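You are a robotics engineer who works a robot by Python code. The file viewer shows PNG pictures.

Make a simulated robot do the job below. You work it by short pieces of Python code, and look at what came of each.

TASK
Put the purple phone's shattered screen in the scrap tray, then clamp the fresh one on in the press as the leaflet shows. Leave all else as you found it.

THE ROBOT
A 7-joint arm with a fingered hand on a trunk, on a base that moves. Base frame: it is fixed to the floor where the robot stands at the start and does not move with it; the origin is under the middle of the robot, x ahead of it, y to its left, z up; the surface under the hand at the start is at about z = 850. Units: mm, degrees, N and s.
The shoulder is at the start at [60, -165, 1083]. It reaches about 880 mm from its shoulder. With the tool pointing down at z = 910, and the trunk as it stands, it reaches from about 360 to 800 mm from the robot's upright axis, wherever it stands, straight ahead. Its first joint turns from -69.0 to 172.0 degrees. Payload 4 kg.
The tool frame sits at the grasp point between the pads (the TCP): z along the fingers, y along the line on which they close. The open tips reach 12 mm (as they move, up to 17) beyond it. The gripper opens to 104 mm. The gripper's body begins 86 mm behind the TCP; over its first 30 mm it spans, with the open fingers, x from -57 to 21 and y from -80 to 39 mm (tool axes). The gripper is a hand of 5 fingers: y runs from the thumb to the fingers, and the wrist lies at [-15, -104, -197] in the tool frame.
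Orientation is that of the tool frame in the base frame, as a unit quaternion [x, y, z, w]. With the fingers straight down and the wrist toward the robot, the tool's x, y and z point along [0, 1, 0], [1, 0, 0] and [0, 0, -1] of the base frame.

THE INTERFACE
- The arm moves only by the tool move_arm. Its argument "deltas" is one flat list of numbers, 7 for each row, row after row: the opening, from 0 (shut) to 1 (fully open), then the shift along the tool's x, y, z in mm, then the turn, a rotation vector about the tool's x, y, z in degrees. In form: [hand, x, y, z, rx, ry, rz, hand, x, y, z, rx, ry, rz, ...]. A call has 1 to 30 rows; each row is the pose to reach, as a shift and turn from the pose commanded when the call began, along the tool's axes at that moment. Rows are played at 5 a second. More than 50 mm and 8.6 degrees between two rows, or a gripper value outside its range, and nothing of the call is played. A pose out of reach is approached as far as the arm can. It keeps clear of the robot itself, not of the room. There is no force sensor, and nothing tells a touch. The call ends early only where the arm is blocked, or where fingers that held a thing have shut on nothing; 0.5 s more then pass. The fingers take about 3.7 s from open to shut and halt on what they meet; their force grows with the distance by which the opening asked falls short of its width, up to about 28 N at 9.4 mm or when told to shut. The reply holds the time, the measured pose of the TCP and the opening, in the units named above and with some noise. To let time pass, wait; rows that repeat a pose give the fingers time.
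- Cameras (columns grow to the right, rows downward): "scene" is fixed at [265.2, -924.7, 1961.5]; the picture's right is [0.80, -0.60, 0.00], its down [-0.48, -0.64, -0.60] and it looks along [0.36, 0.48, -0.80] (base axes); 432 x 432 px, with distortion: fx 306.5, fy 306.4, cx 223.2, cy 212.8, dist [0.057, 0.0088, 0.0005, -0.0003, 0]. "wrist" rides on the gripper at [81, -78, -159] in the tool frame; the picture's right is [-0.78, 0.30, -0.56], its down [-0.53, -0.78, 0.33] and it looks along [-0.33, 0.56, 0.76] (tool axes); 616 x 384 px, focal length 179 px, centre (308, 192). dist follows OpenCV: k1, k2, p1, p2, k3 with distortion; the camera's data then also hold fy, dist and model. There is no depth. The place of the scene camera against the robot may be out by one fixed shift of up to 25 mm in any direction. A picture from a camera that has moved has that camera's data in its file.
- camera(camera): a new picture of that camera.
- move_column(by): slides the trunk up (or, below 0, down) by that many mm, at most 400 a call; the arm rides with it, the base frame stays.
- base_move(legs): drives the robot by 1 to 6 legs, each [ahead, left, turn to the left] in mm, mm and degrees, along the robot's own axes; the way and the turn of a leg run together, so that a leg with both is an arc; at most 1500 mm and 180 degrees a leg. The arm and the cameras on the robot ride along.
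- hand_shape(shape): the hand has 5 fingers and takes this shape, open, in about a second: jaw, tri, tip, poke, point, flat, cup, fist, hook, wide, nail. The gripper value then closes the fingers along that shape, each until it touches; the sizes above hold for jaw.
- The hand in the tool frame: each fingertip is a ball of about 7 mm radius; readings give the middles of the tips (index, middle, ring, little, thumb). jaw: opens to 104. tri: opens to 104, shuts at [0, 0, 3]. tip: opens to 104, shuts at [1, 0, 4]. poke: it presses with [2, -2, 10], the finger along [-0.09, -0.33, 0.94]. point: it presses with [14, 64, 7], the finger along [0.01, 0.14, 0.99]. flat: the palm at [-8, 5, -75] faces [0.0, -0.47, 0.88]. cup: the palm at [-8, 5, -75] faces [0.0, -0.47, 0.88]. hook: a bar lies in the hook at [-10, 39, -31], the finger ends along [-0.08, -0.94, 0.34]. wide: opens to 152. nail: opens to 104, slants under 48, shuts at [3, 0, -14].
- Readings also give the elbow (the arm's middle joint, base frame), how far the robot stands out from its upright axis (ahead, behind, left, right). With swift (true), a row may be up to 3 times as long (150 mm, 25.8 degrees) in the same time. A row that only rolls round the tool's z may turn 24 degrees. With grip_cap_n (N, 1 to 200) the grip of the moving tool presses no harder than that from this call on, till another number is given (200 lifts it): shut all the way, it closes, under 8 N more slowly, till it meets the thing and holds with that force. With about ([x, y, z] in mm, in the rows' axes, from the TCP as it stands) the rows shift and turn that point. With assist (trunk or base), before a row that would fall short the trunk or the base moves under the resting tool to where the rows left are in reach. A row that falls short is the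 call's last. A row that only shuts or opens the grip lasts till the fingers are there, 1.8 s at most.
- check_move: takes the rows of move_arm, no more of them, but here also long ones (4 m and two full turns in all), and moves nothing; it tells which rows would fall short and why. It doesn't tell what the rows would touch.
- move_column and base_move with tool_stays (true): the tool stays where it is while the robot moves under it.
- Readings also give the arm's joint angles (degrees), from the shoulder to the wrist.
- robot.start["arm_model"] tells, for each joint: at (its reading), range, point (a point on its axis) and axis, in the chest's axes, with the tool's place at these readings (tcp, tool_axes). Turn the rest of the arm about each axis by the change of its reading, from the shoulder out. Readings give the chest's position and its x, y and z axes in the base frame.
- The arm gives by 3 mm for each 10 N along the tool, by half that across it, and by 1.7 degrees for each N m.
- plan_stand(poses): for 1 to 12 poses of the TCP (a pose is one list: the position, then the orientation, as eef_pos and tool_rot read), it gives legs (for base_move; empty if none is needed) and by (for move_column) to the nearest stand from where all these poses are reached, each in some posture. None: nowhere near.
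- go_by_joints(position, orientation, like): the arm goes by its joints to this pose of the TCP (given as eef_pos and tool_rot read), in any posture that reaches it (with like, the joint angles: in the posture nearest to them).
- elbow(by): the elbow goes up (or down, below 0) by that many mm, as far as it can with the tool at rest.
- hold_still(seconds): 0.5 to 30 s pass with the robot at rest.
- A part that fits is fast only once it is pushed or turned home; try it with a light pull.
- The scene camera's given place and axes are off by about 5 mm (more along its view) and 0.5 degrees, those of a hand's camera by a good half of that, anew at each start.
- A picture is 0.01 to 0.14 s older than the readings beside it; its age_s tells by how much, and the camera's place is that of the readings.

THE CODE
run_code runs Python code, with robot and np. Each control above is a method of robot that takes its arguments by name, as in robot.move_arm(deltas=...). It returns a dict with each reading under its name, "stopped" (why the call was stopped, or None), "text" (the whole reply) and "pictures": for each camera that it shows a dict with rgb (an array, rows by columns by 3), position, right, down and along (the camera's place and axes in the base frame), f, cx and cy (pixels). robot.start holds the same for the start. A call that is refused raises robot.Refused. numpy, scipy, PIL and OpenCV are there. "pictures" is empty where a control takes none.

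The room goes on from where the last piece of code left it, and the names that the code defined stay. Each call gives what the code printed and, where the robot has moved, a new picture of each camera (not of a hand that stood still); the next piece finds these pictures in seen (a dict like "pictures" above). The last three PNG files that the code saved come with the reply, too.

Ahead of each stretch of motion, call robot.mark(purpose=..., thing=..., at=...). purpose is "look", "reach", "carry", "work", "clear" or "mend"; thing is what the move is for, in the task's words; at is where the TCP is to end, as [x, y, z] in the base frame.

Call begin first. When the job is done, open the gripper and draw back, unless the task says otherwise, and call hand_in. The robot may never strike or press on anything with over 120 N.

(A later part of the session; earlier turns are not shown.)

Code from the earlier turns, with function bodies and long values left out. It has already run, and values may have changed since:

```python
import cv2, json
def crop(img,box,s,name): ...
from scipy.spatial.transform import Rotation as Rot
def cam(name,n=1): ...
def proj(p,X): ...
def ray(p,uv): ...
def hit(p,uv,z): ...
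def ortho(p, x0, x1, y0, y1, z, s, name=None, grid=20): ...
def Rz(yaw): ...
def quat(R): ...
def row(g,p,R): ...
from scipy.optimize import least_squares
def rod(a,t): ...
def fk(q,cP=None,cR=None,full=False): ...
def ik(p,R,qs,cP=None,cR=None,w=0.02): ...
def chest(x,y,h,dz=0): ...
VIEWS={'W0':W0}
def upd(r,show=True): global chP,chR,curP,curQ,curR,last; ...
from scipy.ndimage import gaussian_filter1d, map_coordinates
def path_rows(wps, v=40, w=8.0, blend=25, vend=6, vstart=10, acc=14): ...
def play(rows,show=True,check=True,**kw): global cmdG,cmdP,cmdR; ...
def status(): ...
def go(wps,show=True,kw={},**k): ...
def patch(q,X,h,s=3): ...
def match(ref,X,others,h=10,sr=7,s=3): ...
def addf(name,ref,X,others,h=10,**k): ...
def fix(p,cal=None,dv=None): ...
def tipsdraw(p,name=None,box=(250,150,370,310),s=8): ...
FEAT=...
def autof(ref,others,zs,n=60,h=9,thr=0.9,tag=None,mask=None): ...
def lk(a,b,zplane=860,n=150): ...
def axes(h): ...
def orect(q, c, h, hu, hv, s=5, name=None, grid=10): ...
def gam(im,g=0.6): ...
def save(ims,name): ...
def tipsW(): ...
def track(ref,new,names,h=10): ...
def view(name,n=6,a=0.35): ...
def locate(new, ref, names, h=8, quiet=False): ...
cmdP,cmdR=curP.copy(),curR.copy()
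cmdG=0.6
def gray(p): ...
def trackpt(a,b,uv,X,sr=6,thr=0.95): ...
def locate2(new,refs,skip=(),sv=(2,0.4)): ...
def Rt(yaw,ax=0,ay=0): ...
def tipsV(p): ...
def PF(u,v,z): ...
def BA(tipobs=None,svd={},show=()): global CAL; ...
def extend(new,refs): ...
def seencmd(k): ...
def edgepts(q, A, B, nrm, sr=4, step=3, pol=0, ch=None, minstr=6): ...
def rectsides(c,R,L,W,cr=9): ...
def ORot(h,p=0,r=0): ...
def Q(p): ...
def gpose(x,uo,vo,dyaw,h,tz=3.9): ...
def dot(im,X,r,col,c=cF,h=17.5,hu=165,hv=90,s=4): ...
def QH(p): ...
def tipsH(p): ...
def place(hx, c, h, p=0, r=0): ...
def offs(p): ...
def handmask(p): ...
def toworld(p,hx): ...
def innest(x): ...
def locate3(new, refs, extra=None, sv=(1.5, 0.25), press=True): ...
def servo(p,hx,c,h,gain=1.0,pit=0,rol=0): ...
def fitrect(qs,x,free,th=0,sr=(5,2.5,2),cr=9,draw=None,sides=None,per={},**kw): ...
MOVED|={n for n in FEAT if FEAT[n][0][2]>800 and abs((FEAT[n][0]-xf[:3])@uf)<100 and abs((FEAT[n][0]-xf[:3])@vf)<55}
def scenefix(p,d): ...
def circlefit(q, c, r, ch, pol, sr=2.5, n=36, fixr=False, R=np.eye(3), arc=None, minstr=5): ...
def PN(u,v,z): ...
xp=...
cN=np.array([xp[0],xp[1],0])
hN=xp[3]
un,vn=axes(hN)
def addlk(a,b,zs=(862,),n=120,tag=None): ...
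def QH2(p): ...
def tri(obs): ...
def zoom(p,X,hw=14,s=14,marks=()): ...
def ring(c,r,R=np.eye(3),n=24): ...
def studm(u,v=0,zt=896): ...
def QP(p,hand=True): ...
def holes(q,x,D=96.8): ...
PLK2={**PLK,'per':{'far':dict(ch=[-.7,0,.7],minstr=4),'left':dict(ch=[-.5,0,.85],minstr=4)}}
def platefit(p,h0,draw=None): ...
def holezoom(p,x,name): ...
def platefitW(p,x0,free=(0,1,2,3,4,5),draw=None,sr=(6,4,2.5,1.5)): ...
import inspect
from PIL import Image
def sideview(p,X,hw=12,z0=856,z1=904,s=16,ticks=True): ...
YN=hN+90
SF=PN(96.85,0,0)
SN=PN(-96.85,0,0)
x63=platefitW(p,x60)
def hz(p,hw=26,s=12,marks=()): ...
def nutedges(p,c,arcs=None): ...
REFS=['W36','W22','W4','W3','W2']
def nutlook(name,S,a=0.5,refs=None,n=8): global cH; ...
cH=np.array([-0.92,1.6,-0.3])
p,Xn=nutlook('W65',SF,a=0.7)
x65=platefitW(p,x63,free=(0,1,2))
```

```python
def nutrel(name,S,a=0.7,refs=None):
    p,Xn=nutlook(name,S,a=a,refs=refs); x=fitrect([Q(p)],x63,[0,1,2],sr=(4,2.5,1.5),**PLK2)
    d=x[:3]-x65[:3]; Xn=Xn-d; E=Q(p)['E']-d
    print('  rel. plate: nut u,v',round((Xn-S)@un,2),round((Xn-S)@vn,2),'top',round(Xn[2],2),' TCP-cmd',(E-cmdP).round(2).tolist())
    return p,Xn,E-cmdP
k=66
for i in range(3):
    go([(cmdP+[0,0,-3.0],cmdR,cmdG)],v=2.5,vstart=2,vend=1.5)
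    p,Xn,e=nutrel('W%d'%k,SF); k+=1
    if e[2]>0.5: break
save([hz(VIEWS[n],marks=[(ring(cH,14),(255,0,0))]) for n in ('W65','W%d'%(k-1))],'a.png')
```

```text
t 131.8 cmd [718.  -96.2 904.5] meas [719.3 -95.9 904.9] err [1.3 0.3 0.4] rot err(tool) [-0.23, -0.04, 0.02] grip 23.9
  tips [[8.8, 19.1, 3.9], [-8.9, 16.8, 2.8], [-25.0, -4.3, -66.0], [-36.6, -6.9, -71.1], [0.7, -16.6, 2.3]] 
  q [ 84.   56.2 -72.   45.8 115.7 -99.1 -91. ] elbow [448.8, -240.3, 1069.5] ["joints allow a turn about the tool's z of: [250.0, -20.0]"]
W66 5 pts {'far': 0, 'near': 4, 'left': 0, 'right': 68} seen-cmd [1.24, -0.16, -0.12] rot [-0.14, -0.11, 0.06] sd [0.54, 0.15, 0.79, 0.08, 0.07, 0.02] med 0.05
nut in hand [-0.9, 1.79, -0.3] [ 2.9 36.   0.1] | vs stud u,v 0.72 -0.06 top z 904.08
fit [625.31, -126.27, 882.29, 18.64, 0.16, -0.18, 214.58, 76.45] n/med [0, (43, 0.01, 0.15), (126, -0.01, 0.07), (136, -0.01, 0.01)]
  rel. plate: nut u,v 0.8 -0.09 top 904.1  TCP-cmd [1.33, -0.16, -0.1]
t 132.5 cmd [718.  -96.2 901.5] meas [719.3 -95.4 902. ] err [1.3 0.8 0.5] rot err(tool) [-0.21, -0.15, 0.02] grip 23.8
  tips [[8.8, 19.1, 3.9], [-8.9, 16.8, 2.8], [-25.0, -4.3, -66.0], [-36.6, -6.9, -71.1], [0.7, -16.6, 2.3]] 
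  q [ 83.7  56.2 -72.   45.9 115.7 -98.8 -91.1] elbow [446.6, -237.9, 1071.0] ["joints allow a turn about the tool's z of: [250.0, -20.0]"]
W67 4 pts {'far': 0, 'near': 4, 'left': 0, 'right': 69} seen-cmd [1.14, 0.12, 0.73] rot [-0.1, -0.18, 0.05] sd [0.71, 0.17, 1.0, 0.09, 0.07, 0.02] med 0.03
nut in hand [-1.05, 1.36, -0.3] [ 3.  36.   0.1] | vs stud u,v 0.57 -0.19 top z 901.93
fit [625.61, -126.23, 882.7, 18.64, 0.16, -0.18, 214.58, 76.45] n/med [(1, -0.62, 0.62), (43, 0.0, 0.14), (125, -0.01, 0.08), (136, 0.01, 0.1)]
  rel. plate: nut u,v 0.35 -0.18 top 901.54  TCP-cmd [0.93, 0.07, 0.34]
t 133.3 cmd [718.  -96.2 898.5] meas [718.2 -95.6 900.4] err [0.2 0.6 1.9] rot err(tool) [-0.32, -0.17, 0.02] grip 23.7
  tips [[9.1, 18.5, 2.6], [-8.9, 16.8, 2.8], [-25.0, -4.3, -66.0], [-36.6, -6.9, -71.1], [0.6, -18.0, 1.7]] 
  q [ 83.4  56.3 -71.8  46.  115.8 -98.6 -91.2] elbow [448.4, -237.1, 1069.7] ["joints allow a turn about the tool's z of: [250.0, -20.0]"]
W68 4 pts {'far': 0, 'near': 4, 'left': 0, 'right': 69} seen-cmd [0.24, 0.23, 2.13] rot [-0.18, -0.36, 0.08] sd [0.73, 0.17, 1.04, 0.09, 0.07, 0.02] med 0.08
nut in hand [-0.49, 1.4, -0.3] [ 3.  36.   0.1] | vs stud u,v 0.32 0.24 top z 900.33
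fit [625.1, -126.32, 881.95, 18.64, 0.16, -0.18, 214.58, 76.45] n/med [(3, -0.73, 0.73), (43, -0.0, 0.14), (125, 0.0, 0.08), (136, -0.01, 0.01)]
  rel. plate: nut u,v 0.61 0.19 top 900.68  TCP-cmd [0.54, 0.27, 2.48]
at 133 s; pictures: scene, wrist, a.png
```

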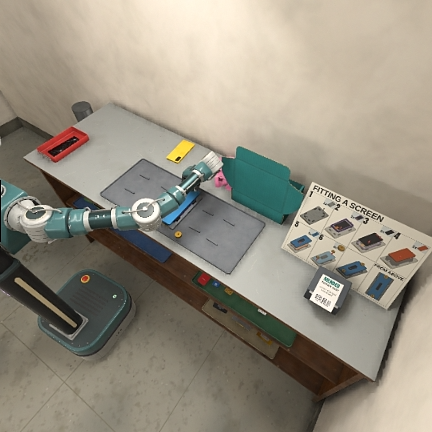

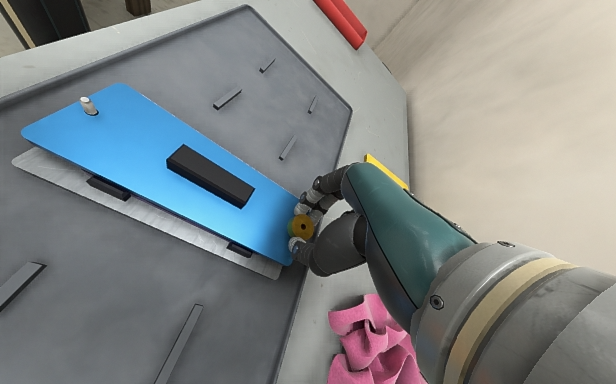

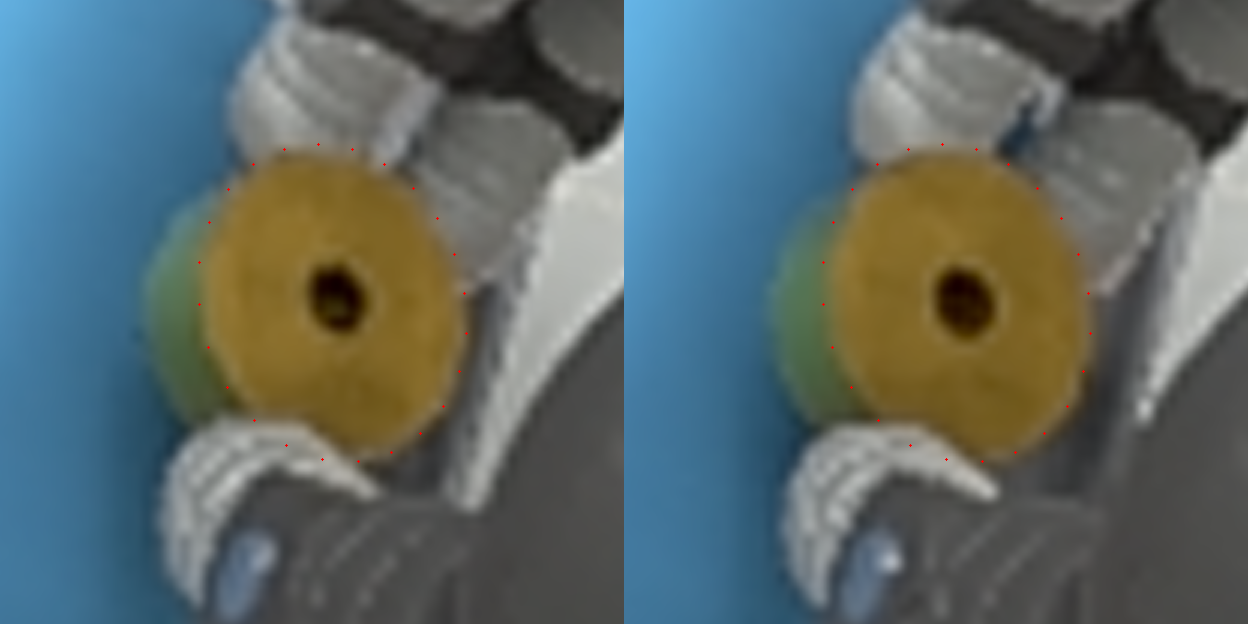

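```python
def handoff(yaw,c): return Rz(yaw)@Rz(90).T@np.array([c[0],c[1],0])
def yawof(R): return np.degrees(np.arctan2(R[1,1],R[0,1]))
def turnrows(ax0,ax1,c,y0,y1,z0,z1,g0,g1=None,w=8.2,w0=3):
    L=abs(y1-y0); n=1
    while True:
        st=np.minimum(w,np.minimum(w0+3*np.arange(n),w0+3*np.arange(n)[::-1]))
        if st.sum()>=L: break
        n+=1
    out=[]
    for t in np.cumsum(st)/st.sum():
        y=y0+t*(y1-y0); P=ax0+t*(ax1-ax0)-handoff(y,c); P[2]=z0+t*(z1-z0); out.append((P,Rz(y),g0 if g1 is None else g0+t*(g1-g0)))
    return out
cH=np.array([-0.9,1.4,0.1])
axF=cmdP+handoff(YN,cH); axF[2]=0; print(axF-SF)
robot.mark(purpose='work',thing='first brass thumb nut',at=(SF+[0,0,897]).round(1).tolist())
rows=turnrows(axF,SF+[-0.3,0,0],cH,YN,YN-90,899.3,899.3,cmdG)
play(rows)
p,Xn,e=nutrel('W69',SF,refs=['W37','W36'])
save([hz(VIEWS[n],marks=[(ring(cH,14),(255,0,0))]) for n in ('W68','W69')],'a.png')
```

```text
[-0.4 -0.   0. ]
t 136.3 cmd [715.7 -96.4 899.3] meas [717.4 -96.2 901.1] err [1.7 0.2 1.8] rot err(tool) [-0.19, 0.13, -0.19] grip 22.8
  tips [[8.4, 18.3, 2.1], [-9.0, 15.9, 2.5], [-25.0, -4.3, -66.0], [-36.6, -6.9, -71.1], [-1.1, -17.9, 2.6]] 
  q [ 83.2  78.  -79.6  95.3  73.4 -59.7  26. ] elbow [365.5, -334.7, 1078.7] ["joints allow a turn about the tool's z of: [170.0, -110.0]"]
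W69 0 pts {'far': 4, 'near': 0, 'left': 48, 'right': 0} seen-cmd [1.07, 0.57, 1.22] rot [-0.15, 0.1, -0.03] sd [0.65, 0.19, 1.37, 0.25, 0.25, 0.05] med 0.04
nut in hand [-0.45, 0.67, 0.1] [ 3.  36.   0.1] | vs stud u,v 0.19 -0.16 top z 900.62
fit [624.63, -125.48, 884.33, 18.64, 0.16, -0.18, 214.58, 76.45] n/med [(24, -0.04, 0.12), 0, (89, 0.01, 0.19), (43, -0.0, 0.0)]
  rel. plate: nut u,v 0.67 -1.16 top 898.6  TCP-cmd [1.85, -0.22, -0.8]
at 136 s; pictures: scene, wrist, a.png
```

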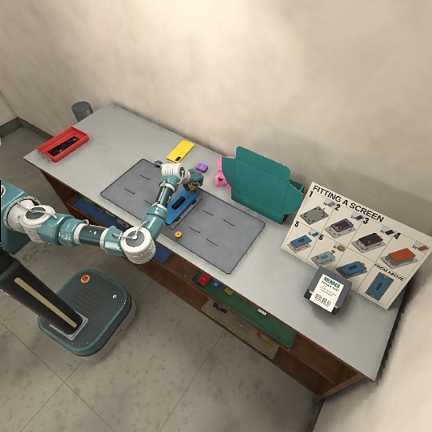

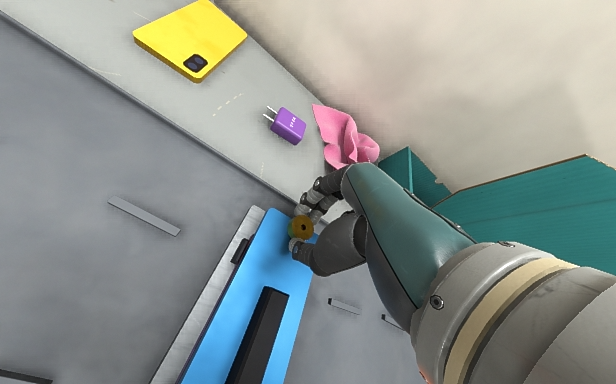

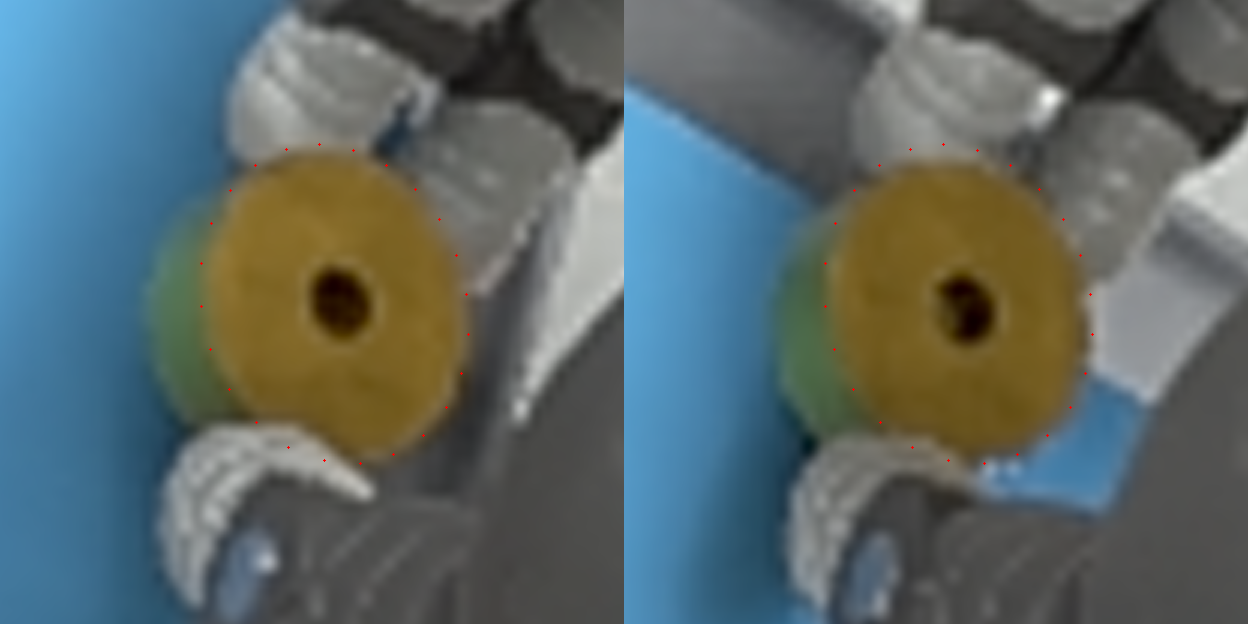

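```python
def axisz(p,S):
    q=Q(p); q['HM']=np.zeros_like(q['HM']); qh=QH(p); qh['HM']=q['HM']; c=circlefit(qh,cH,3.05,[.6,.6,0],1,2.5)[0]
    X=q['E']+q['RR']@Rz(90).T@c; d=X-q['position']; t=((S-q['position'])[:2]@d[:2])/(d[:2]@d[:2]); Y=q['position']+t*d
    return round(Y[2],2), round(float(np.cross(d[:2]/np.linalg.norm(d[:2]),(Y-S)[:2])),2)
import warnings; warnings.filterwarnings('ignore')
for n in ('W65','W66','W67','W68','W69'): print(n,axisz(VIEWS[n],SF))
cH=np.array([-0.7,1.0,0.1])
ax0=cmdP+handoff(YN-90,cH); ax0[2]=0; print(ax0-SF)
rows=turnrows(ax0,SF+[-0.7,-0.3,0],cH,YN-90,YN-180,899.3,899.0,cmdG)
play(rows)
p=view('W70',n=8,a=0.7)
save([hz(VIEWS[n],marks=[(ring(cH,14),(255,0,0))]) for n in ('W69','W70')],'a.png')
```

```text
W65 (np.float64(907.21), -0.15)
W66 (np.float64(904.78), -0.53)
W67 (np.float64(902.33), -0.53)
W68 (np.float64(900.91), -0.05)
W69 (np.float64(900.98), 0.03)
[-0.6 -0.3  0. ]
t 139.3 cmd [715.4 -94.7 899. ] meas [716.1 -93.3 899.5] err [0.7 1.4 0.5] rot err(tool) [-0.19, 0.43, 0.13] grip 22.8
  tips [[8.4, 18.3, 2.1], [-9.1, 17.0, 3.4], [-25.0, -4.3, -66.0], [-36.6, -6.9, -71.1], [0.2, -18.1, 3.4]] 
  q [  87.2   56.   -83.    83.6   54.2 -112.6  114.8] elbow [450.5, -238.3, 1077.2] ["joints allow a turn about the tool's z of: [80.0, -210.0]"]
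at 139 s; pictures: scene, wrist, a.png
```

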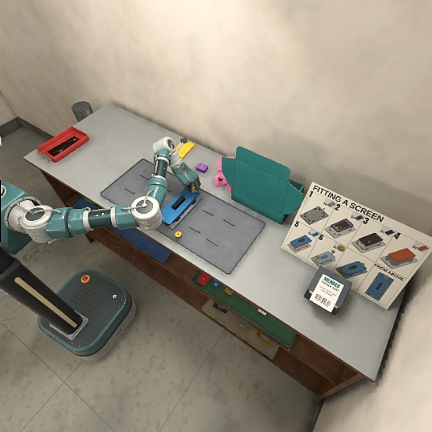

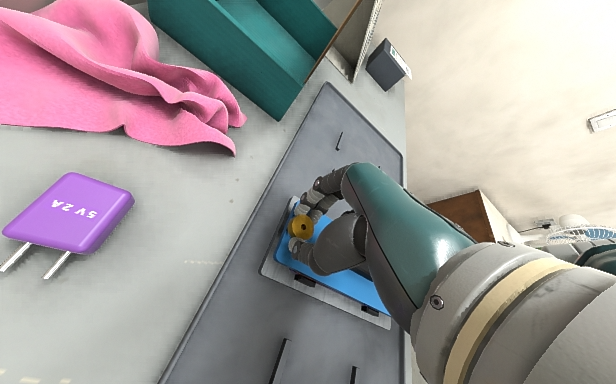

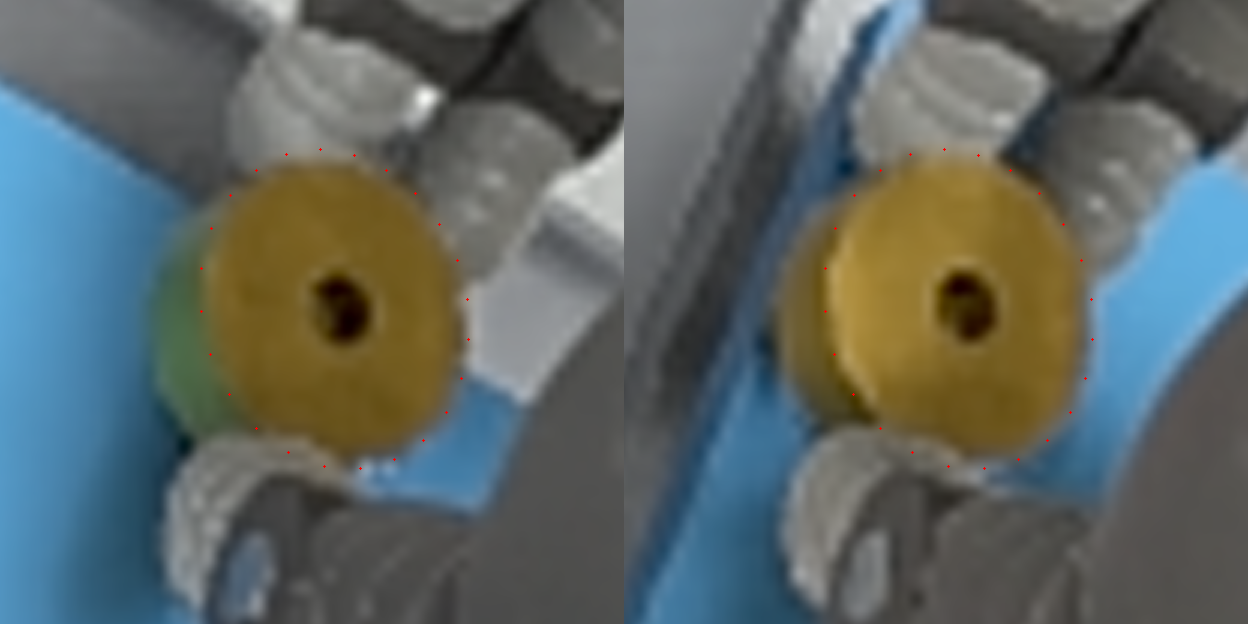

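```python
ax0=cmdP+handoff(YN-180,cH); ax0[2]=0
rows=[(cmdP.copy(),cmdR.copy(),0.35)]+turnrows(ax0,SF+[-0.5,0,0],cH,YN-180,YN,cmdP[2],900.0,0.35,w=15,w0=5)
try: play(rows)
except robot.Refused as ex:
    print('refused',ex)
else:
    p,Xn,e=nutrel('W71',SF,a=0.5); print(axisz(p,SF))
    save([hz(VIEWS[n],marks=[(ring(cH,14),(255,0,0))]) for n in ('W68','W71')],'a.png')
```

```text
NOT PLAYED would fall short: row 16 (row 16: joint 3, 6 at its end (1 is at the shoulder); short by 2.0 mm and 99.0 degrees; another posture of the arm reaches the last pose; with assist the robot looks for a place from which the rows are in reach)
fingertips at the last pose, as now bent (base frame): [[705.0, -82.0, 897.0], [721.0, -77.0, 897.0], [743.0, -92.0, 966.0], [755.0, -90.0, 971.0], [724.0, -113.0, 897.0]]
W71 0 pts {'far': 10, 'near': 3, 'left': 69, 'right': 1} seen-cmd [0.74, 0.37, 1.15] rot [-0.13, 0.29, 0.05] sd [0.17, 0.19, 0.68, 0.21, 0.16, 0.04] med 0.03
nut in hand [-0.44, 1.06, 0.1] [ 3.1 36.   0. ] | vs stud u,v -0.2 -0.01 top z 900.26
fit [628.3, -123.34, 887.04, 18.64, 0.16, -0.18, 214.58, 76.45] n/med [(34, -0.17, 0.31), 0, (82, 0.01, 0.22), (3, 0.02, 0.02)]
  rel. plate: nut u,v -3.89 -1.86 top 895.53  TCP-cmd [-2.16, -2.57, -3.57]
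(np.float64(900.48), -0.14)
at 139 s; pictures: scene, wrist, a.png
```

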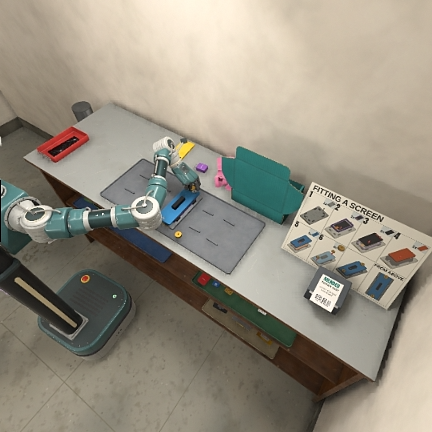

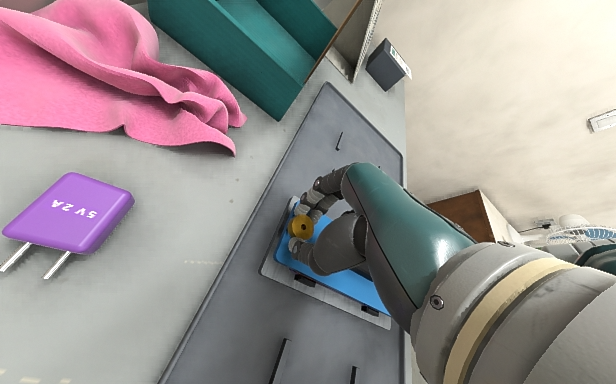

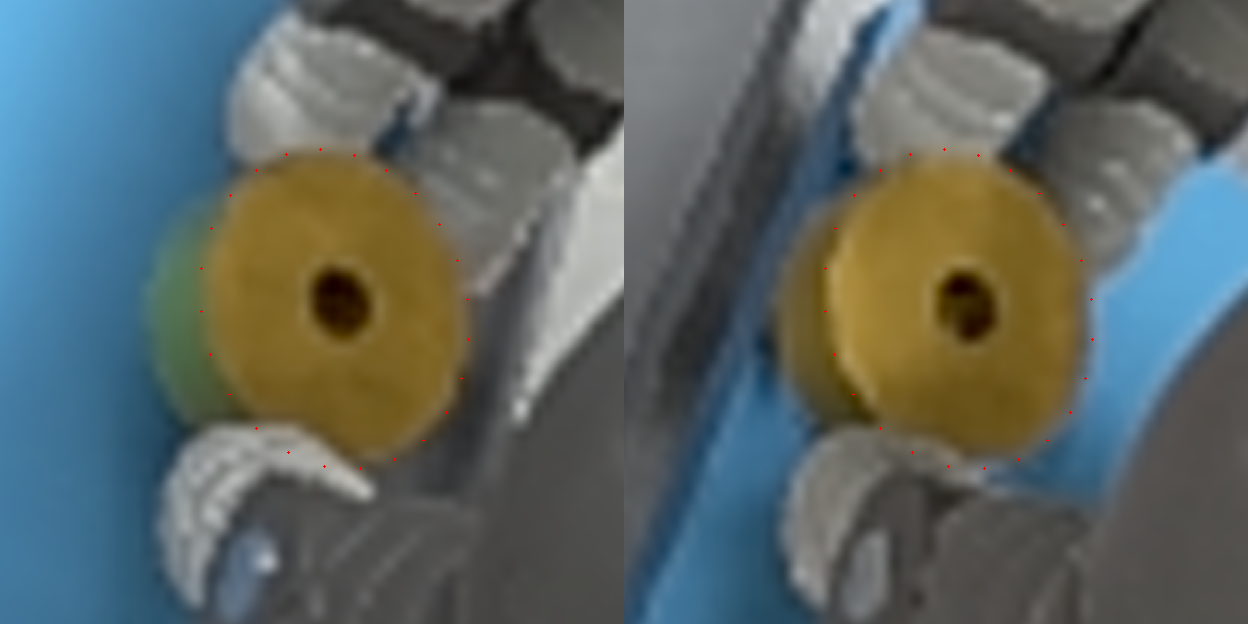

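```python
def playturn(rows,show=True,**kw):
    global cmdP,cmdR,cmdG
    assert len(rows)<=30
    y0=yawof(cmdR); ys=np.degrees(np.unwrap(np.radians([y0]+[yawof(R) for _,R,_ in rows])))[1:]
    d=[]
    for (P,R,g),y in zip(rows,ys): d+=[float(g)]+(cmdR.T@(P-cmdP)).tolist()+[0.,0.,float(y0-y)]
    c=robot.check_move(deltas=d)
    if 'every row is in reach' not in c['text']: print('NOT PLAYED',c['text']); return None
    r=robot.move_arm(deltas=d,**kw); upd(r,False); cmdP,cmdR,cmdG=np.array(rows[-1][0],float),rows[-1][1].copy(),rows[-1][2]
    if r['stopped']: print('STOPPED',r['text'])
    if show: status()
    return r
try: r=playturn(rows)
except robot.Refused as ex:
    print('refused',ex); r=None
if r:
    p,Xn,e=nutrel('W72',SF,a=0.5); print(axisz(p,SF))
    save([hz(VIEWS[n],marks=[(ring(cH,14),(255,0,0))]) for n in ('W68','W72')],'a.png')
```

```text
t 143.8 cmd [717.5 -95.8 900. ] meas [716.4 -96.8 900. ] err [-1.1 -1.   0. ] rot err(tool) [-0.3, -0.28, 0.02] grip 37.8
  tips [[9.1, 24.6, 3.9], [-8.7, 24.5, 3.2], [-24.9, -7.8, -55.0], [-35.7, -8.5, -62.8], [0.4, -26.2, 3.4]] 
  q [ 83.5  56.7 -72.4  46.6 116.3 -98.2 -91.2] elbow [443.8, -241.6, 1070.9] ["joints allow a turn about the tool's z of: [250.0, -20.0]"]
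W72 4 pts {'far': 0, 'near': 4, 'left': 0, 'right': 69} seen-cmd [0.21, -0.6, 0.61] rot [-0.24, -0.39, 0.06] sd [0.75, 0.17, 1.09, 0.09, 0.07, 0.02] med 0.09
nut in hand [-0.66, 1.43, 0.1] [ 2.8 36.   0.2] | vs stud u,v -0.43 -0.04 top z 900.71
fit [625.14, -126.3, 881.96, 18.64, 0.16, -0.18, 214.58, 76.45] n/med [(4, -0.7, 0.7), (43, 0.0, 0.14), (123, -0.01, 0.08), (133, -0.0, 0.0)]
  rel. plate: nut u,v -0.17 -0.1 top 901.06  TCP-cmd [0.47, -0.58, 0.96]
(np.float64(900.23), 0.26)
at 144 s; pictures: scene, wrist, a.png
```

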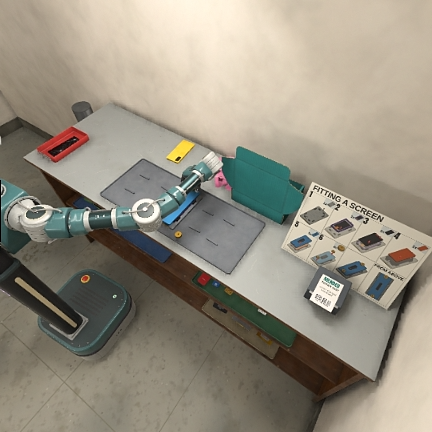

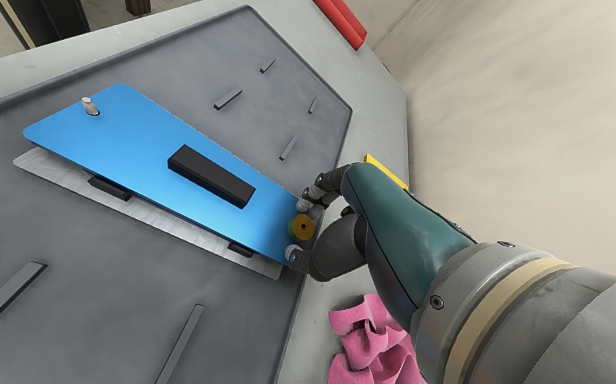

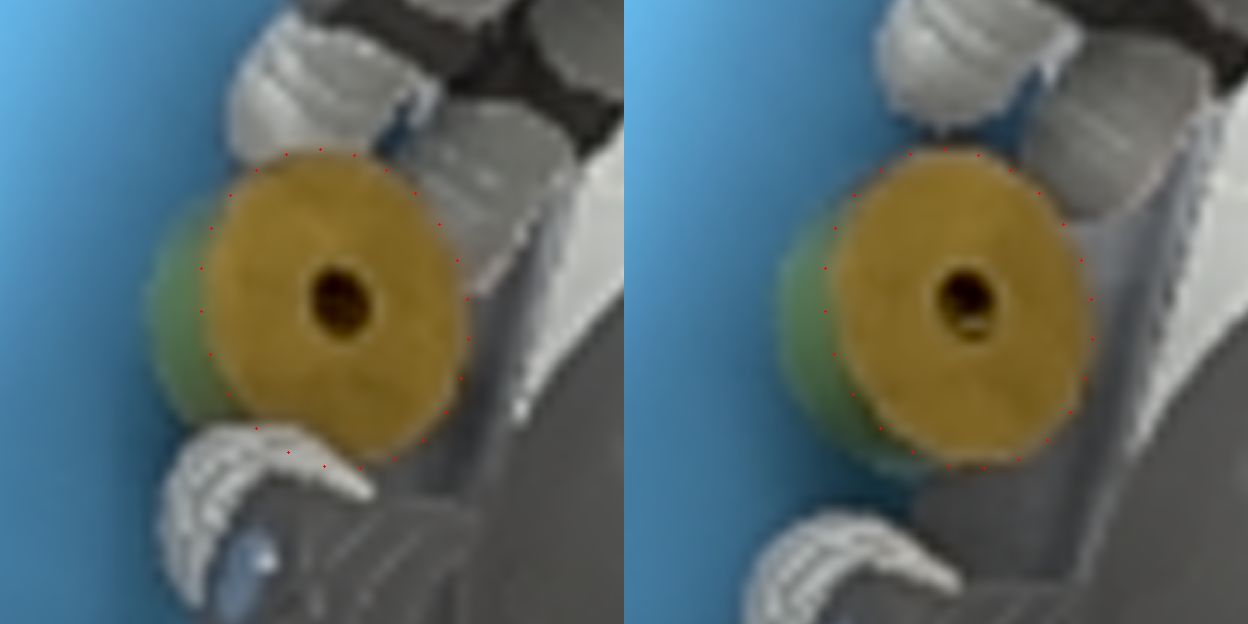

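```python
cH=np.array([-0.7,1.2,0.1])
def close_(): return play([(cmdP.copy(),cmdR.copy(),0.12)],show=False,grip_cap_n=12)
def curax(): a=cmdP+handoff(yawof(cmdR),cH); a[2]=0; return a
close_(); print(last['fingertips'],last['grip_width'])
playturn(turnrows(curax(),SF+[-0.7,-0.3,0],cH,YN,YN-180,cmdP[2],cmdP[2]-1.2,0.12,w=10,w0=4))
p=view('W73',n=8,a=0.7); locate3('W73',[]); print(axisz(p,SF))
save([hz(VIEWS[n],marks=[(ring(cH,14),(255,0,0))]) for n in ('W71','W73')],'a.png')
```

```text
[[8.9, 18.6, 3.6], [-9.3, 17.8, 2.6], [-25.2, -7.5, -60.0], [-35.9, -8.4, -66.1], [0.1, -17.3, 2.2]] 24.2
t 149.2 cmd [715.3 -94.5 898.8] meas [715.7 -94.1 899.4] err [0.4 0.4 0.6] rot err(tool) [0.08, 0.24, -0.34] grip 22.1
  tips [[8.9, 18.6, 3.6], [-9.0, 17.1, 2.8], [-24.9, -3.5, -66.2], [-37.5, -6.3, -71.6], [0.7, -17.2, 2.9]] 
  q [  87.2   56.2  -83.1   83.9   54.4 -112.2  114.6] elbow [447.0, -235.7, 1076.3] ["joints allow a turn about the tool's z of: [80.0, -210.0]"]
W73 0 pts {'far': 11, 'near': 4, 'left': 69, 'right': 1} seen-cmd [0.48, 0.34, 1.01] rot [0.07, 0.19, -0.76] sd [0.16, 0.17, 0.63, 0.2, 0.15, 0.04] med 0.05
(np.float64(900.01), -0.17)
at 149 s; pictures: scene, wrist, a.png
```

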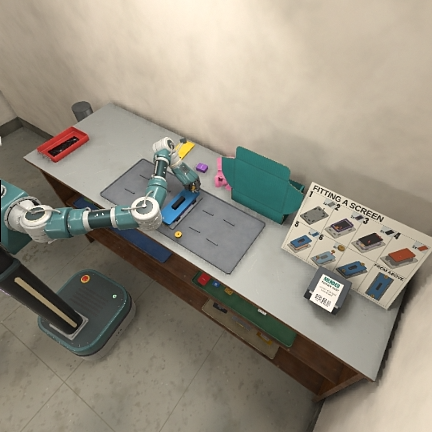

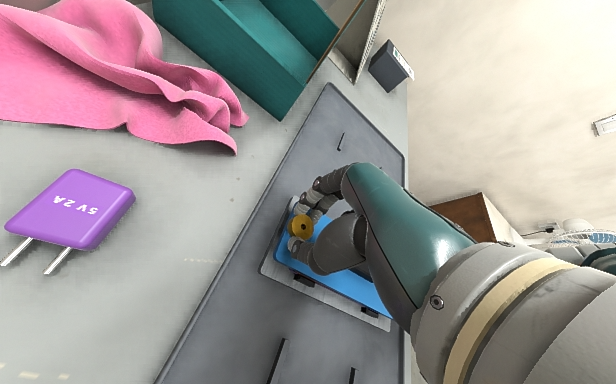

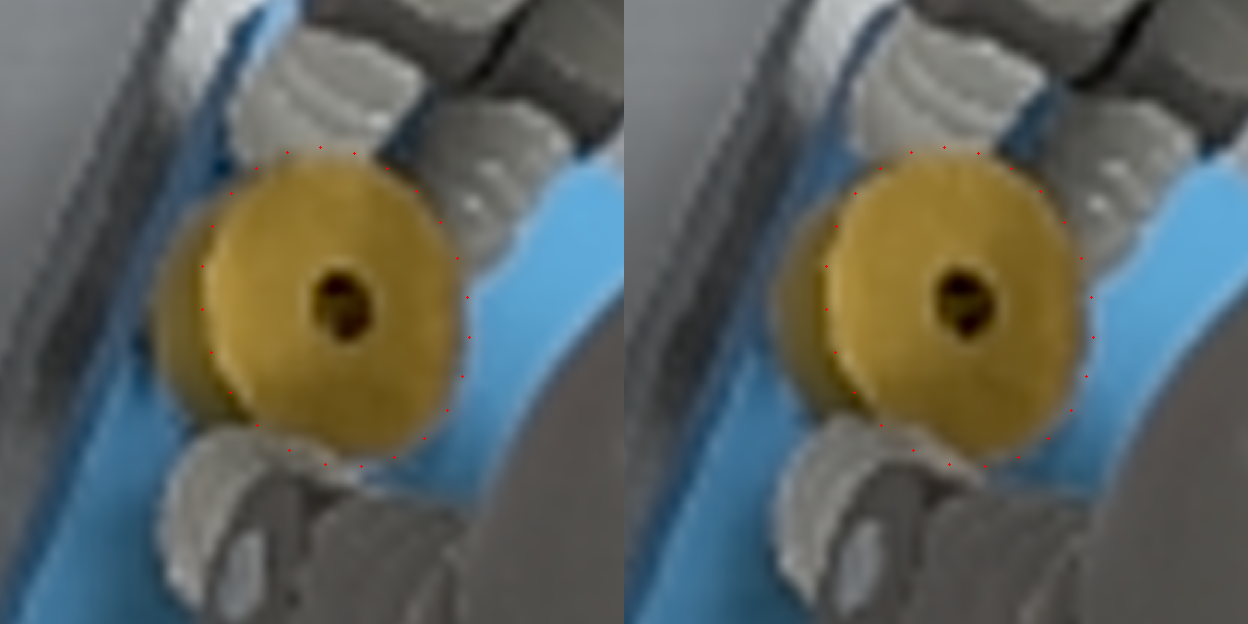

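```python
def back(S,z,y1=YN,b=(-0.5,0,0)):
    y0=yawof(cmdR)
    return playturn([(cmdP.copy(),cmdR.copy(),0.33)]+turnrows(curax(),S+b,cH,y0,y1,cmdP[2],z,0.33,w=18,w0=6))
back(SF,899.5)
p,Xn,e=nutrel('W74',SF,a=0.5); print(axisz(p,SF))
save([hz(VIEWS[n],marks=[(ring(cH,14),(255,0,0))]) for n in ('W72','W74')],'a.png')
def matcmp(a,b,name):
    A=orect(Q(VIEWS[a]),PN(0,-20,859.5),hN,160,200,3,grid=0); B=orect(Q(VIEWS[b]),PN(0,-20,859.5),hN,160,200,3,grid=0)
    g=lambda I:cv2.cvtColor(I,cv2.COLOR_RGB2GRAY)
    Image.fromarray(np.dstack([g(A),g(B),g(B)])).save(name)
matcmp('W68','W74','b.png')
```

```text
t 153.4 cmd [717.6 -96.  899.5] meas [718.9 -98.1 900.7] err [ 1.3 -2.1  1.2] rot err(tool) [-0.17, -0.38, 0.02] grip 34.5
  tips [[9.0, 24.3, 4.3], [-8.6, 23.9, 3.4], [-25.2, -6.9, -56.5], [-37.2, -8.1, -61.7], [0.1, -25.0, 3.5]] 
  q [ 84.4  56.9 -74.3  46.7 117.5 -97.7 -91.4] elbow [445.4, -245.0, 1070.3] ["joints allow a turn about the tool's z of: [250.0, -20.0]"]
W74 4 pts {'far': 0, 'near': 4, 'left': 0, 'right': 68} seen-cmd [0.74, -0.39, 1.37] rot [-0.15, -0.5, 0.09] sd [0.72, 0.17, 1.03, 0.09, 0.07, 0.02] med 0.04
nut in hand [-0.48, 1.38, 0.1] [ 3.1 36.   0.1] | vs stud u,v 0.33 -0.27 top z 900.96
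fit [625.6, -126.21, 882.71, 18.64, 0.16, -0.18, 214.58, 76.45] n/med [(5, -0.48, 0.48), (43, 0.0, 0.14), (124, -0.01, 0.08), (136, 0.01, 0.1)]
  rel. plate: nut u,v 0.12 -0.27 top 900.56  TCP-cmd [0.54, -0.46, 0.96]
(np.float64(901.04), -0.42)
at 153 s; pictures: scene, wrist, a.png, b.png
```

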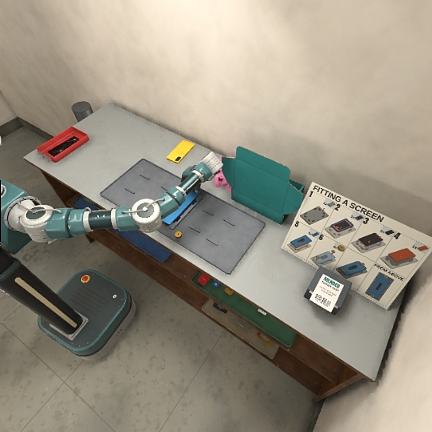

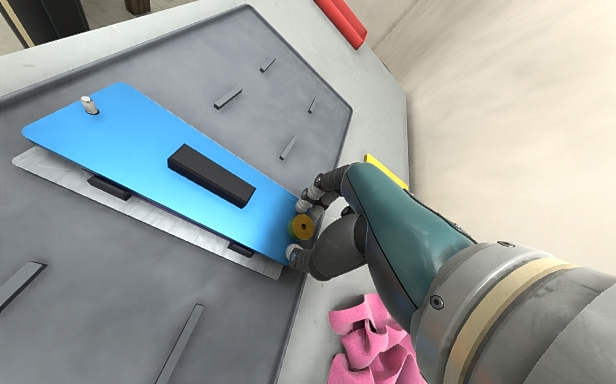

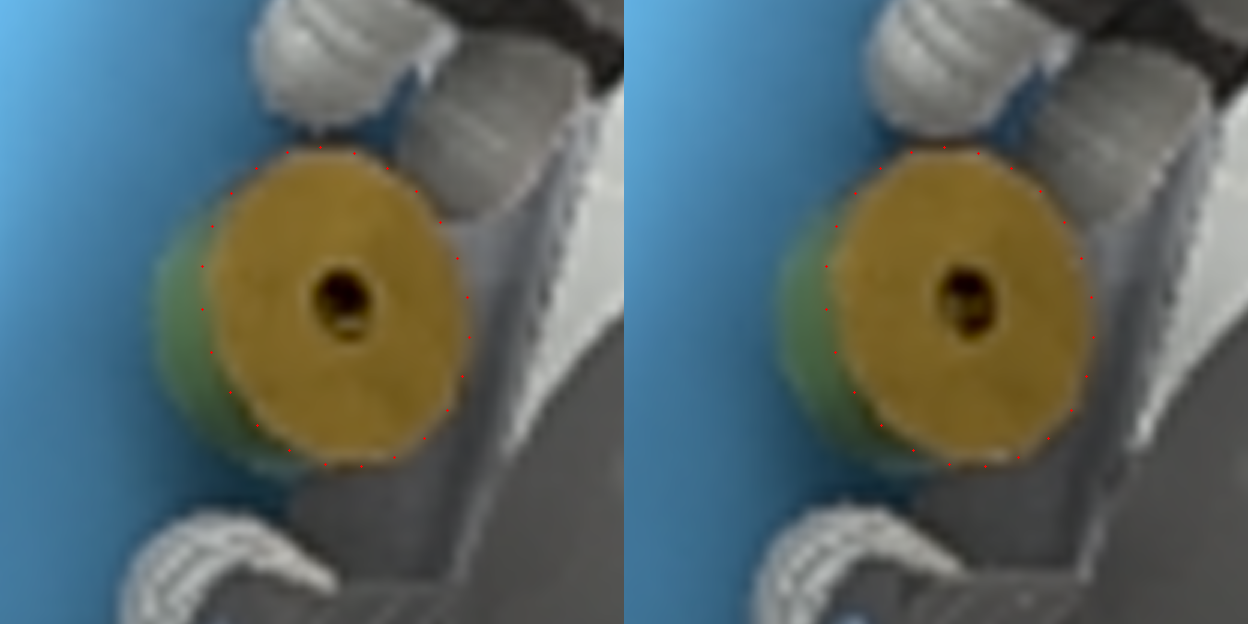

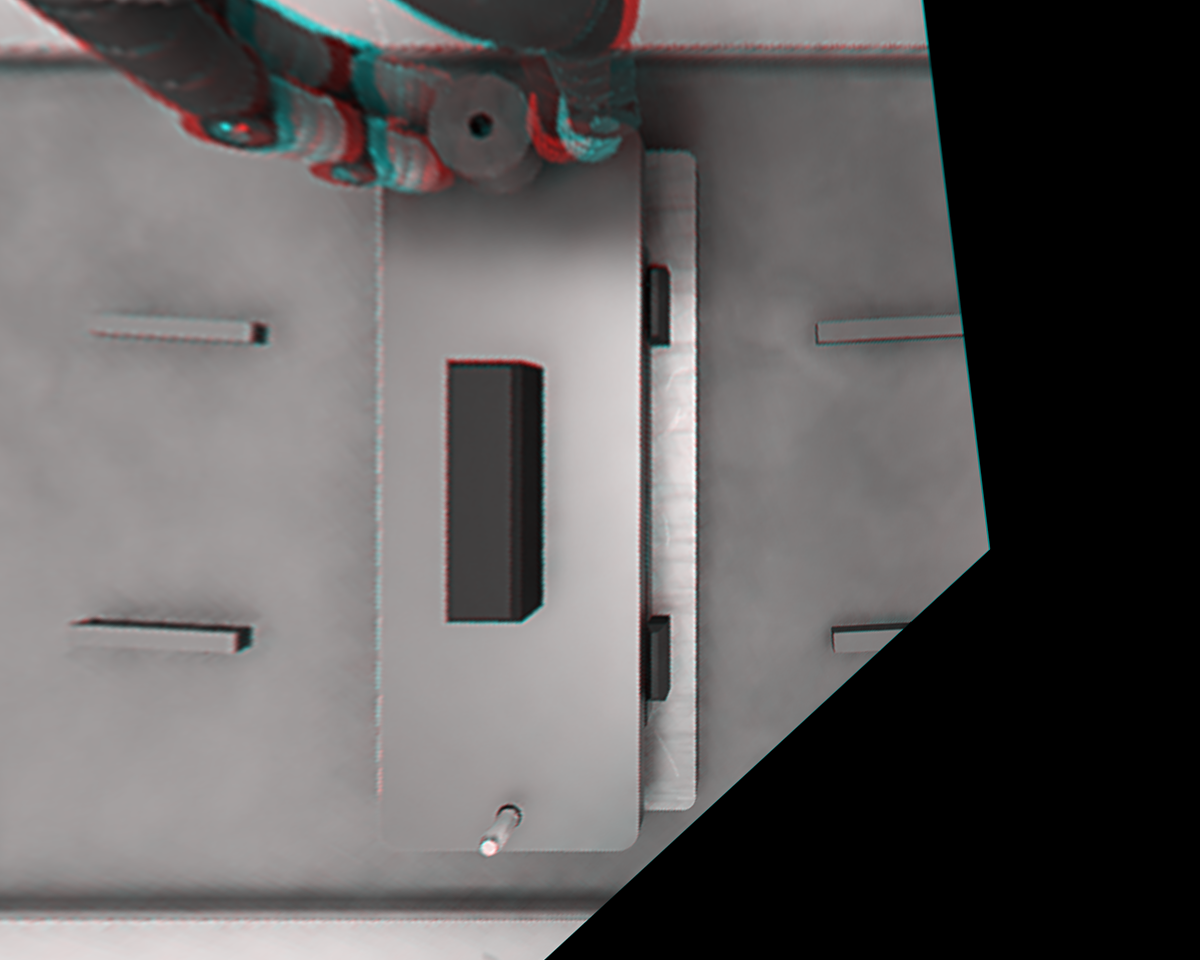

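```python
from scipy.ndimage import gaussian_filter, binary_dilation
def depthpts(q):
    U,V=np.meshgrid(np.arange(616.),np.arange(384.))
    D=((U-q['cx'])/q['f'])[...,None]*q['right']+((V-q['cy'])/q['f'])[...,None]*q['down']+q['along']
    def at(z): t=(z-q['position'][2])/np.minimum(D[...,2],-1e-3); return q['position']+t[...,None]*D
    def uv(X): return (X-cN)@un,(X-cN)@vn
    X=at(857); u,v=uv(X); ok=(u>-175)&(u<150)&(abs(v)<420)&(D[...,2]<-0.05)
    for z,hu,hv in ((862.4,111,55),(872,80,50),(882.3,110,41),(896,38,14)):
        Y=at(z); u,v=uv(Y); m=(abs(u)<hu)&(abs(v)<hv); X[m]=Y[m]
    return X,ok
def hp(I): I=np.log(I+15.); return gaussian_filter(I,(0.9,0.9,0))-gaussian_filter(I,(3,3,0))
def register(a,b):
    A,B=VIEWS[a],VIEWS[b]; qa=Q(A); X,ok=depthpts(qa)
    m=binary_dilation((qa['HM']|Q(B)['HM'])>0,iterations=8); U,V=np.meshgrid(np.arange(616.),np.arange(384.))
    for S in (SF,SN):
        for z in (885,895):
            c=proj(qa,S+[0,0,z]); m|=np.hypot(U-c[0],V-c[1])<22
    Ia,Ib=hp(A['flt']),hp(B['flt']); g=np.hypot(*np.gradient(Ia.sum(2))); sel=ok&~m&(g>0.05); sel[:6]=sel[-6:]=False; sel[:,:6]=sel[:,-6:]=False
    P=X[sel]; va=Ia[sel]
    def f(dv):
        uv=proj(fix(B,None,dv),P); vb=np.stack([map_coordinates(Ib[...,j],uv[:,::-1].T,order=1,mode='nearest') for j in range(3)],1); return (vb-va).ravel()
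    s=least_squares(f,B.get('dv',np.zeros(6)),loss='soft_l1',f_scale=0.01,x_scale=[1,1,1,.2,.2,.2],diff_step=None,jac='3-point'); B['dv']=s.x
    qb=fix(B); print(b,'vs',a,'n',len(P),'rms',np.sqrt(np.mean(s.fun**2)).round(4),'E',qb['E'].round(2).tolist(),'E-cmd',(qb['E']-B['cmdP']).round(2).tolist(),'rot',Rot.from_matrix(B['cmdR'].T@qb['RR']).as_rotvec(degrees=True).round(2).tolist())
def nutpoly(p,c0,sr=2.0,ph0=None,draw=False):
    # fit the 12-gon top outline in the hand frame; returns centre, flat radius, phase
    qh=QH(p); img=p['flt'].astype(np.float32); c=np.array(c0,float); T=tipsH(p)
    Y=np.log(img[...,0]+10)-np.log(img[...,2]+10); Y2=np.log(img[...,0]+10)
    for it in range(2):
        pts=[]; ts=np.arange(-sr,sr+.01,.1)
        for a in np.radians(np.arange(0,360,3.)):
            d=np.array([np.cos(a),np.sin(a),0]); uv=proj(qh,c+(13.9+ts)[:,None]*d).astype(np.float32)
            if np.linalg.norm(uv[len(ts)//2]-proj(qh,T[2]+[0,-1,2]))<11: continue
            pr=cv2.remap(Y,uv[None,:,0],uv[None,:,1],cv2.INTER_CUBIC)[0]; g=-gaussian_filter1d(pr,3,order=1,mode='nearest')*10; i=g.argmax()
            if g[i]>0.1 and 1<i<len(ts)-2: pts.append(c[:2]+(13.9+ts[i])*d[:2])
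        pts=np.array(pts)
        s=least_squares(lambda x:np.linalg.norm(pts-x[:2],axis=1)-x[2],[c[0],c[1],13.9],loss='cauchy',f_scale=0.4); c[:2]=s.x[:2]
    return c,s.x[2],len(pts)
def axisz2(p,S,c0=None):
    c,r_,n=nutpoly(p,cH if c0 is None else c0); q=fix(p)
    X=q['E']+q['RR']@Rz(90).T@c; d=X-q['position']; t=((S-q['position'])[:2]@d[:2])/(d[:2]@d[:2]); Y=q['position']+t*d
    return dict(z=round(float(Y[2]),2),side=round(float(np.cross(d[:2]/np.linalg.norm(d[:2]),(Y-S)[:2])),2),c=c.round(2).tolist(),r=round(float(r_),2),n=n)
for a,b in (('W65','W66'),('W66','W67'),('W67','W68'),('W68','W72'),('W68','W74'),('W71','W73')): register(a,b)
for n in ('W65','W66','W67','W68','W72','W74','W71','W73'): print(n,axisz(VIEWS[n],SF),axisz2(VIEWS[n],SF))
```

```text
W66 vs W65 n 21906 rms 0.0225 E [719.21, -96.39, 904.42] E-cmd [1.26, -0.19, -0.08] rot [-0.13, -0.1, 0.07]
W67 vs W66 n 21763 rms 0.0204 E [718.89, -96.07, 901.53] E-cmd [0.94, 0.13, 0.03] rot [-0.09, -0.06, 0.04]
W68 vs W67 n 21935 rms 0.0188 E [718.66, -95.84, 900.7] E-cmd [0.7, 0.36, 2.2] rot [-0.15, -0.18, 0.07]
W72 vs W68 n 21746 rms 0.0186 E [718.12, -96.37, 900.84] E-cmd [0.57, -0.53, 0.84] rot [-0.24, -0.3, 0.05]
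W74 vs W68 n 21770 rms 0.0219 E [718.23, -96.43, 900.24] E-cmd [0.62, -0.4, 0.74] rot [-0.2, -0.38, 0.08]
W73 vs W71 n 7924 rms 0.0235 E [715.73, -94.29, 899.69] E-cmd [0.42, 0.23, 0.89] rot [0.14, 0.32, -0.76]
W65 (np.float64(907.2), -0.13) {'z': 905.68, 'side': -0.31, 'c': [-1.79, 0.56, 0.1], 'r': 13.39, 'n': 92}
W66 (np.float64(904.8), -0.59) {'z': 903.27, 'side': -1.7, 'c': [-1.09, 0.05, 0.1], 'r': 13.98, 'n': 91}
W67 (np.float64(901.48), -0.37) {'z': 900.47, 'side': -0.84, 'c': [-1.43, 0.32, 0.1], 'r': 13.77, 'n': 93}
W68 (np.float64(901.44), -0.39) {'z': 900.82, 'side': -0.04, 'c': [-1.24, 1.17, 0.1], 'r': 13.32, 'n': 97}
W72 (np.float64(900.78), -0.01) {'z': 900.18, 'side': 0.13, 'c': [-1.07, 1.25, 0.1], 'r': 13.37, 'n': 120}
W74 (np.float64(900.32), -0.31) {'z': 899.78, 'side': 0.41, 'c': [-1.25, 1.64, 0.1], 'r': 13.45, 'n': 120}
W71 (np.float64(900.49), -0.13) {'z': 898.03, 'side': -0.37, 'c': [-1.48, -0.26, 0.1], 'r': 13.87, 'n': 95}
W73 (np.float64(900.07), -0.18) {'z': 897.66, 'side': -0.14, 'c': [-1.91, 0.14, 0.1], 'r': 13.87, 'n': 94}
at 153 s; pictures: none, as the robot has not moved
```

```python
K=75
ST={'start':'W74','end':'W73','zs':900.32,'ze':900.07}
def stroke(S,cap=8,dz=0.5,b=(-0.7,-0.3,0),y1=YN-180):
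    global K
    play([(cmdP.copy(),cmdR.copy(),0.12)],show=False,grip_cap_n=cap); t0=np.array(last['fingertips'])[[0,1,4]]
    playturn(turnrows(curax(),S+b,cH,yawof(cmdR),y1,cmdP[2],cmdP[2]-dz,0.12,w=12,w0=5),show=False)
    n='W%d'%K; K+=1; p=view(n,n=8,a=0.7); t1=np.array(last['fingertips'])[[0,1,4]]
    print('t',last['time'],'tips',t0.tolist(),'shift',(t1-t0).round(1).tolist(),'rot err',np.round(Rot.from_matrix(cmdR.T@curR).as_rotvec(degrees=True),2).tolist(),'q',curQ)
    locate3(n,[])
    if ST['end']: register(ST['end'],n)
    z,sd=axisz(p,S); d=None if ST['ze'] is None else ST['ze']-z; print('  END',n,'z',z,'side',sd,'sunk',d,axisz2(p,S)); ST['end'],ST['ze']=n,z
    return d
def ret(S,dz=0.0,b=(-0.5,0,0)):
    global K
    y0=yawof(cmdR)
    playturn([(cmdP.copy(),cmdR.copy(),0.33)]+turnrows(curax(),S+b,cH,y0,YN,cmdP[2],cmdP[2]+dz,0.33,w=18,w0=6),show=False)
    n='W%d'%K; K+=1; p=view(n,n=8,a=0.7); locate3(n,REFS); register(ST['start'],n)
    z,sd=axisz(p,S); d=ST['zs']-z; print('  START',n,'z',z,'side',sd,'sunk',round(d,2),axisz2(p,S),'q',curQ); ST['start'],ST['zs']=n,z
    return d
d=stroke(SF)
if d>0.25: ret(SF)
save([hz(VIEWS[n],marks=[(ring(cH,14),(255,0,0))]) for n in (ST['end'],ST['start'])],'a.png')
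```

```text
t 158.4 tips [[8.7, 19.3, 4.4], [-9.1, 18.5, 3.1], [-0.8, -17.8, 3.1]] shift [[0.7, -0.8, -0.8], [0.3, -1.8, -0.5], [2.2, 0.1, 0.2]] rot err [-0.02, 0.11, 0.02] q [  86.    56.1  -82.4   83.7   53.9 -112.2  115. ]
W75 0 pts {'far': 11, 'near': 3, 'left': 69, 'right': 1} seen-cmd [0.6, 0.01, 0.77] rot [0.06, -0.03, -0.01] sd [0.16, 0.17, 0.59, 0.2, 0.14, 0.04] med 0.08
W75 vs W73 n 8015 rms 0.0228 E [715.74, -94.6, 899.16] E-cmd [0.43, -0.09, 0.16] rot [0.02, -0.0, 0.01]
  END W75 z 899.51 side -0.21 sunk 0.5600000000000591 {'z': 897.14, 'side': -0.08, 'c': [-2.07, -0.13, 0.1], 'r': 13.87, 'n': 95}
W76 4 pts {'far': 0, 'near': 4, 'left': 0, 'right': 69} seen-cmd [-0.25, -0.16, 0.66] rot [-0.13, -0.28, -0.14] sd [0.72, 0.17, 1.02, 0.09, 0.07, 0.02] med 0.03
W76 vs W74 n 21988 rms 0.02 E [717.66, -96.12, 899.3] E-cmd [0.05, -0.08, 0.3] rot [-0.15, -0.07, -0.15]
  START W76 z 900.04 side -0.37 sunk 0.28 {'z': 899.76, 'side': 0.72, 'c': [-0.56, 1.82, 0.1], 'r': 13.62, 'n': 120} q [ 85.6  56.8 -77.1  46.4 119.  -97.4 -91.8]
at 163 s; pictures: scene, wrist, a.png
```

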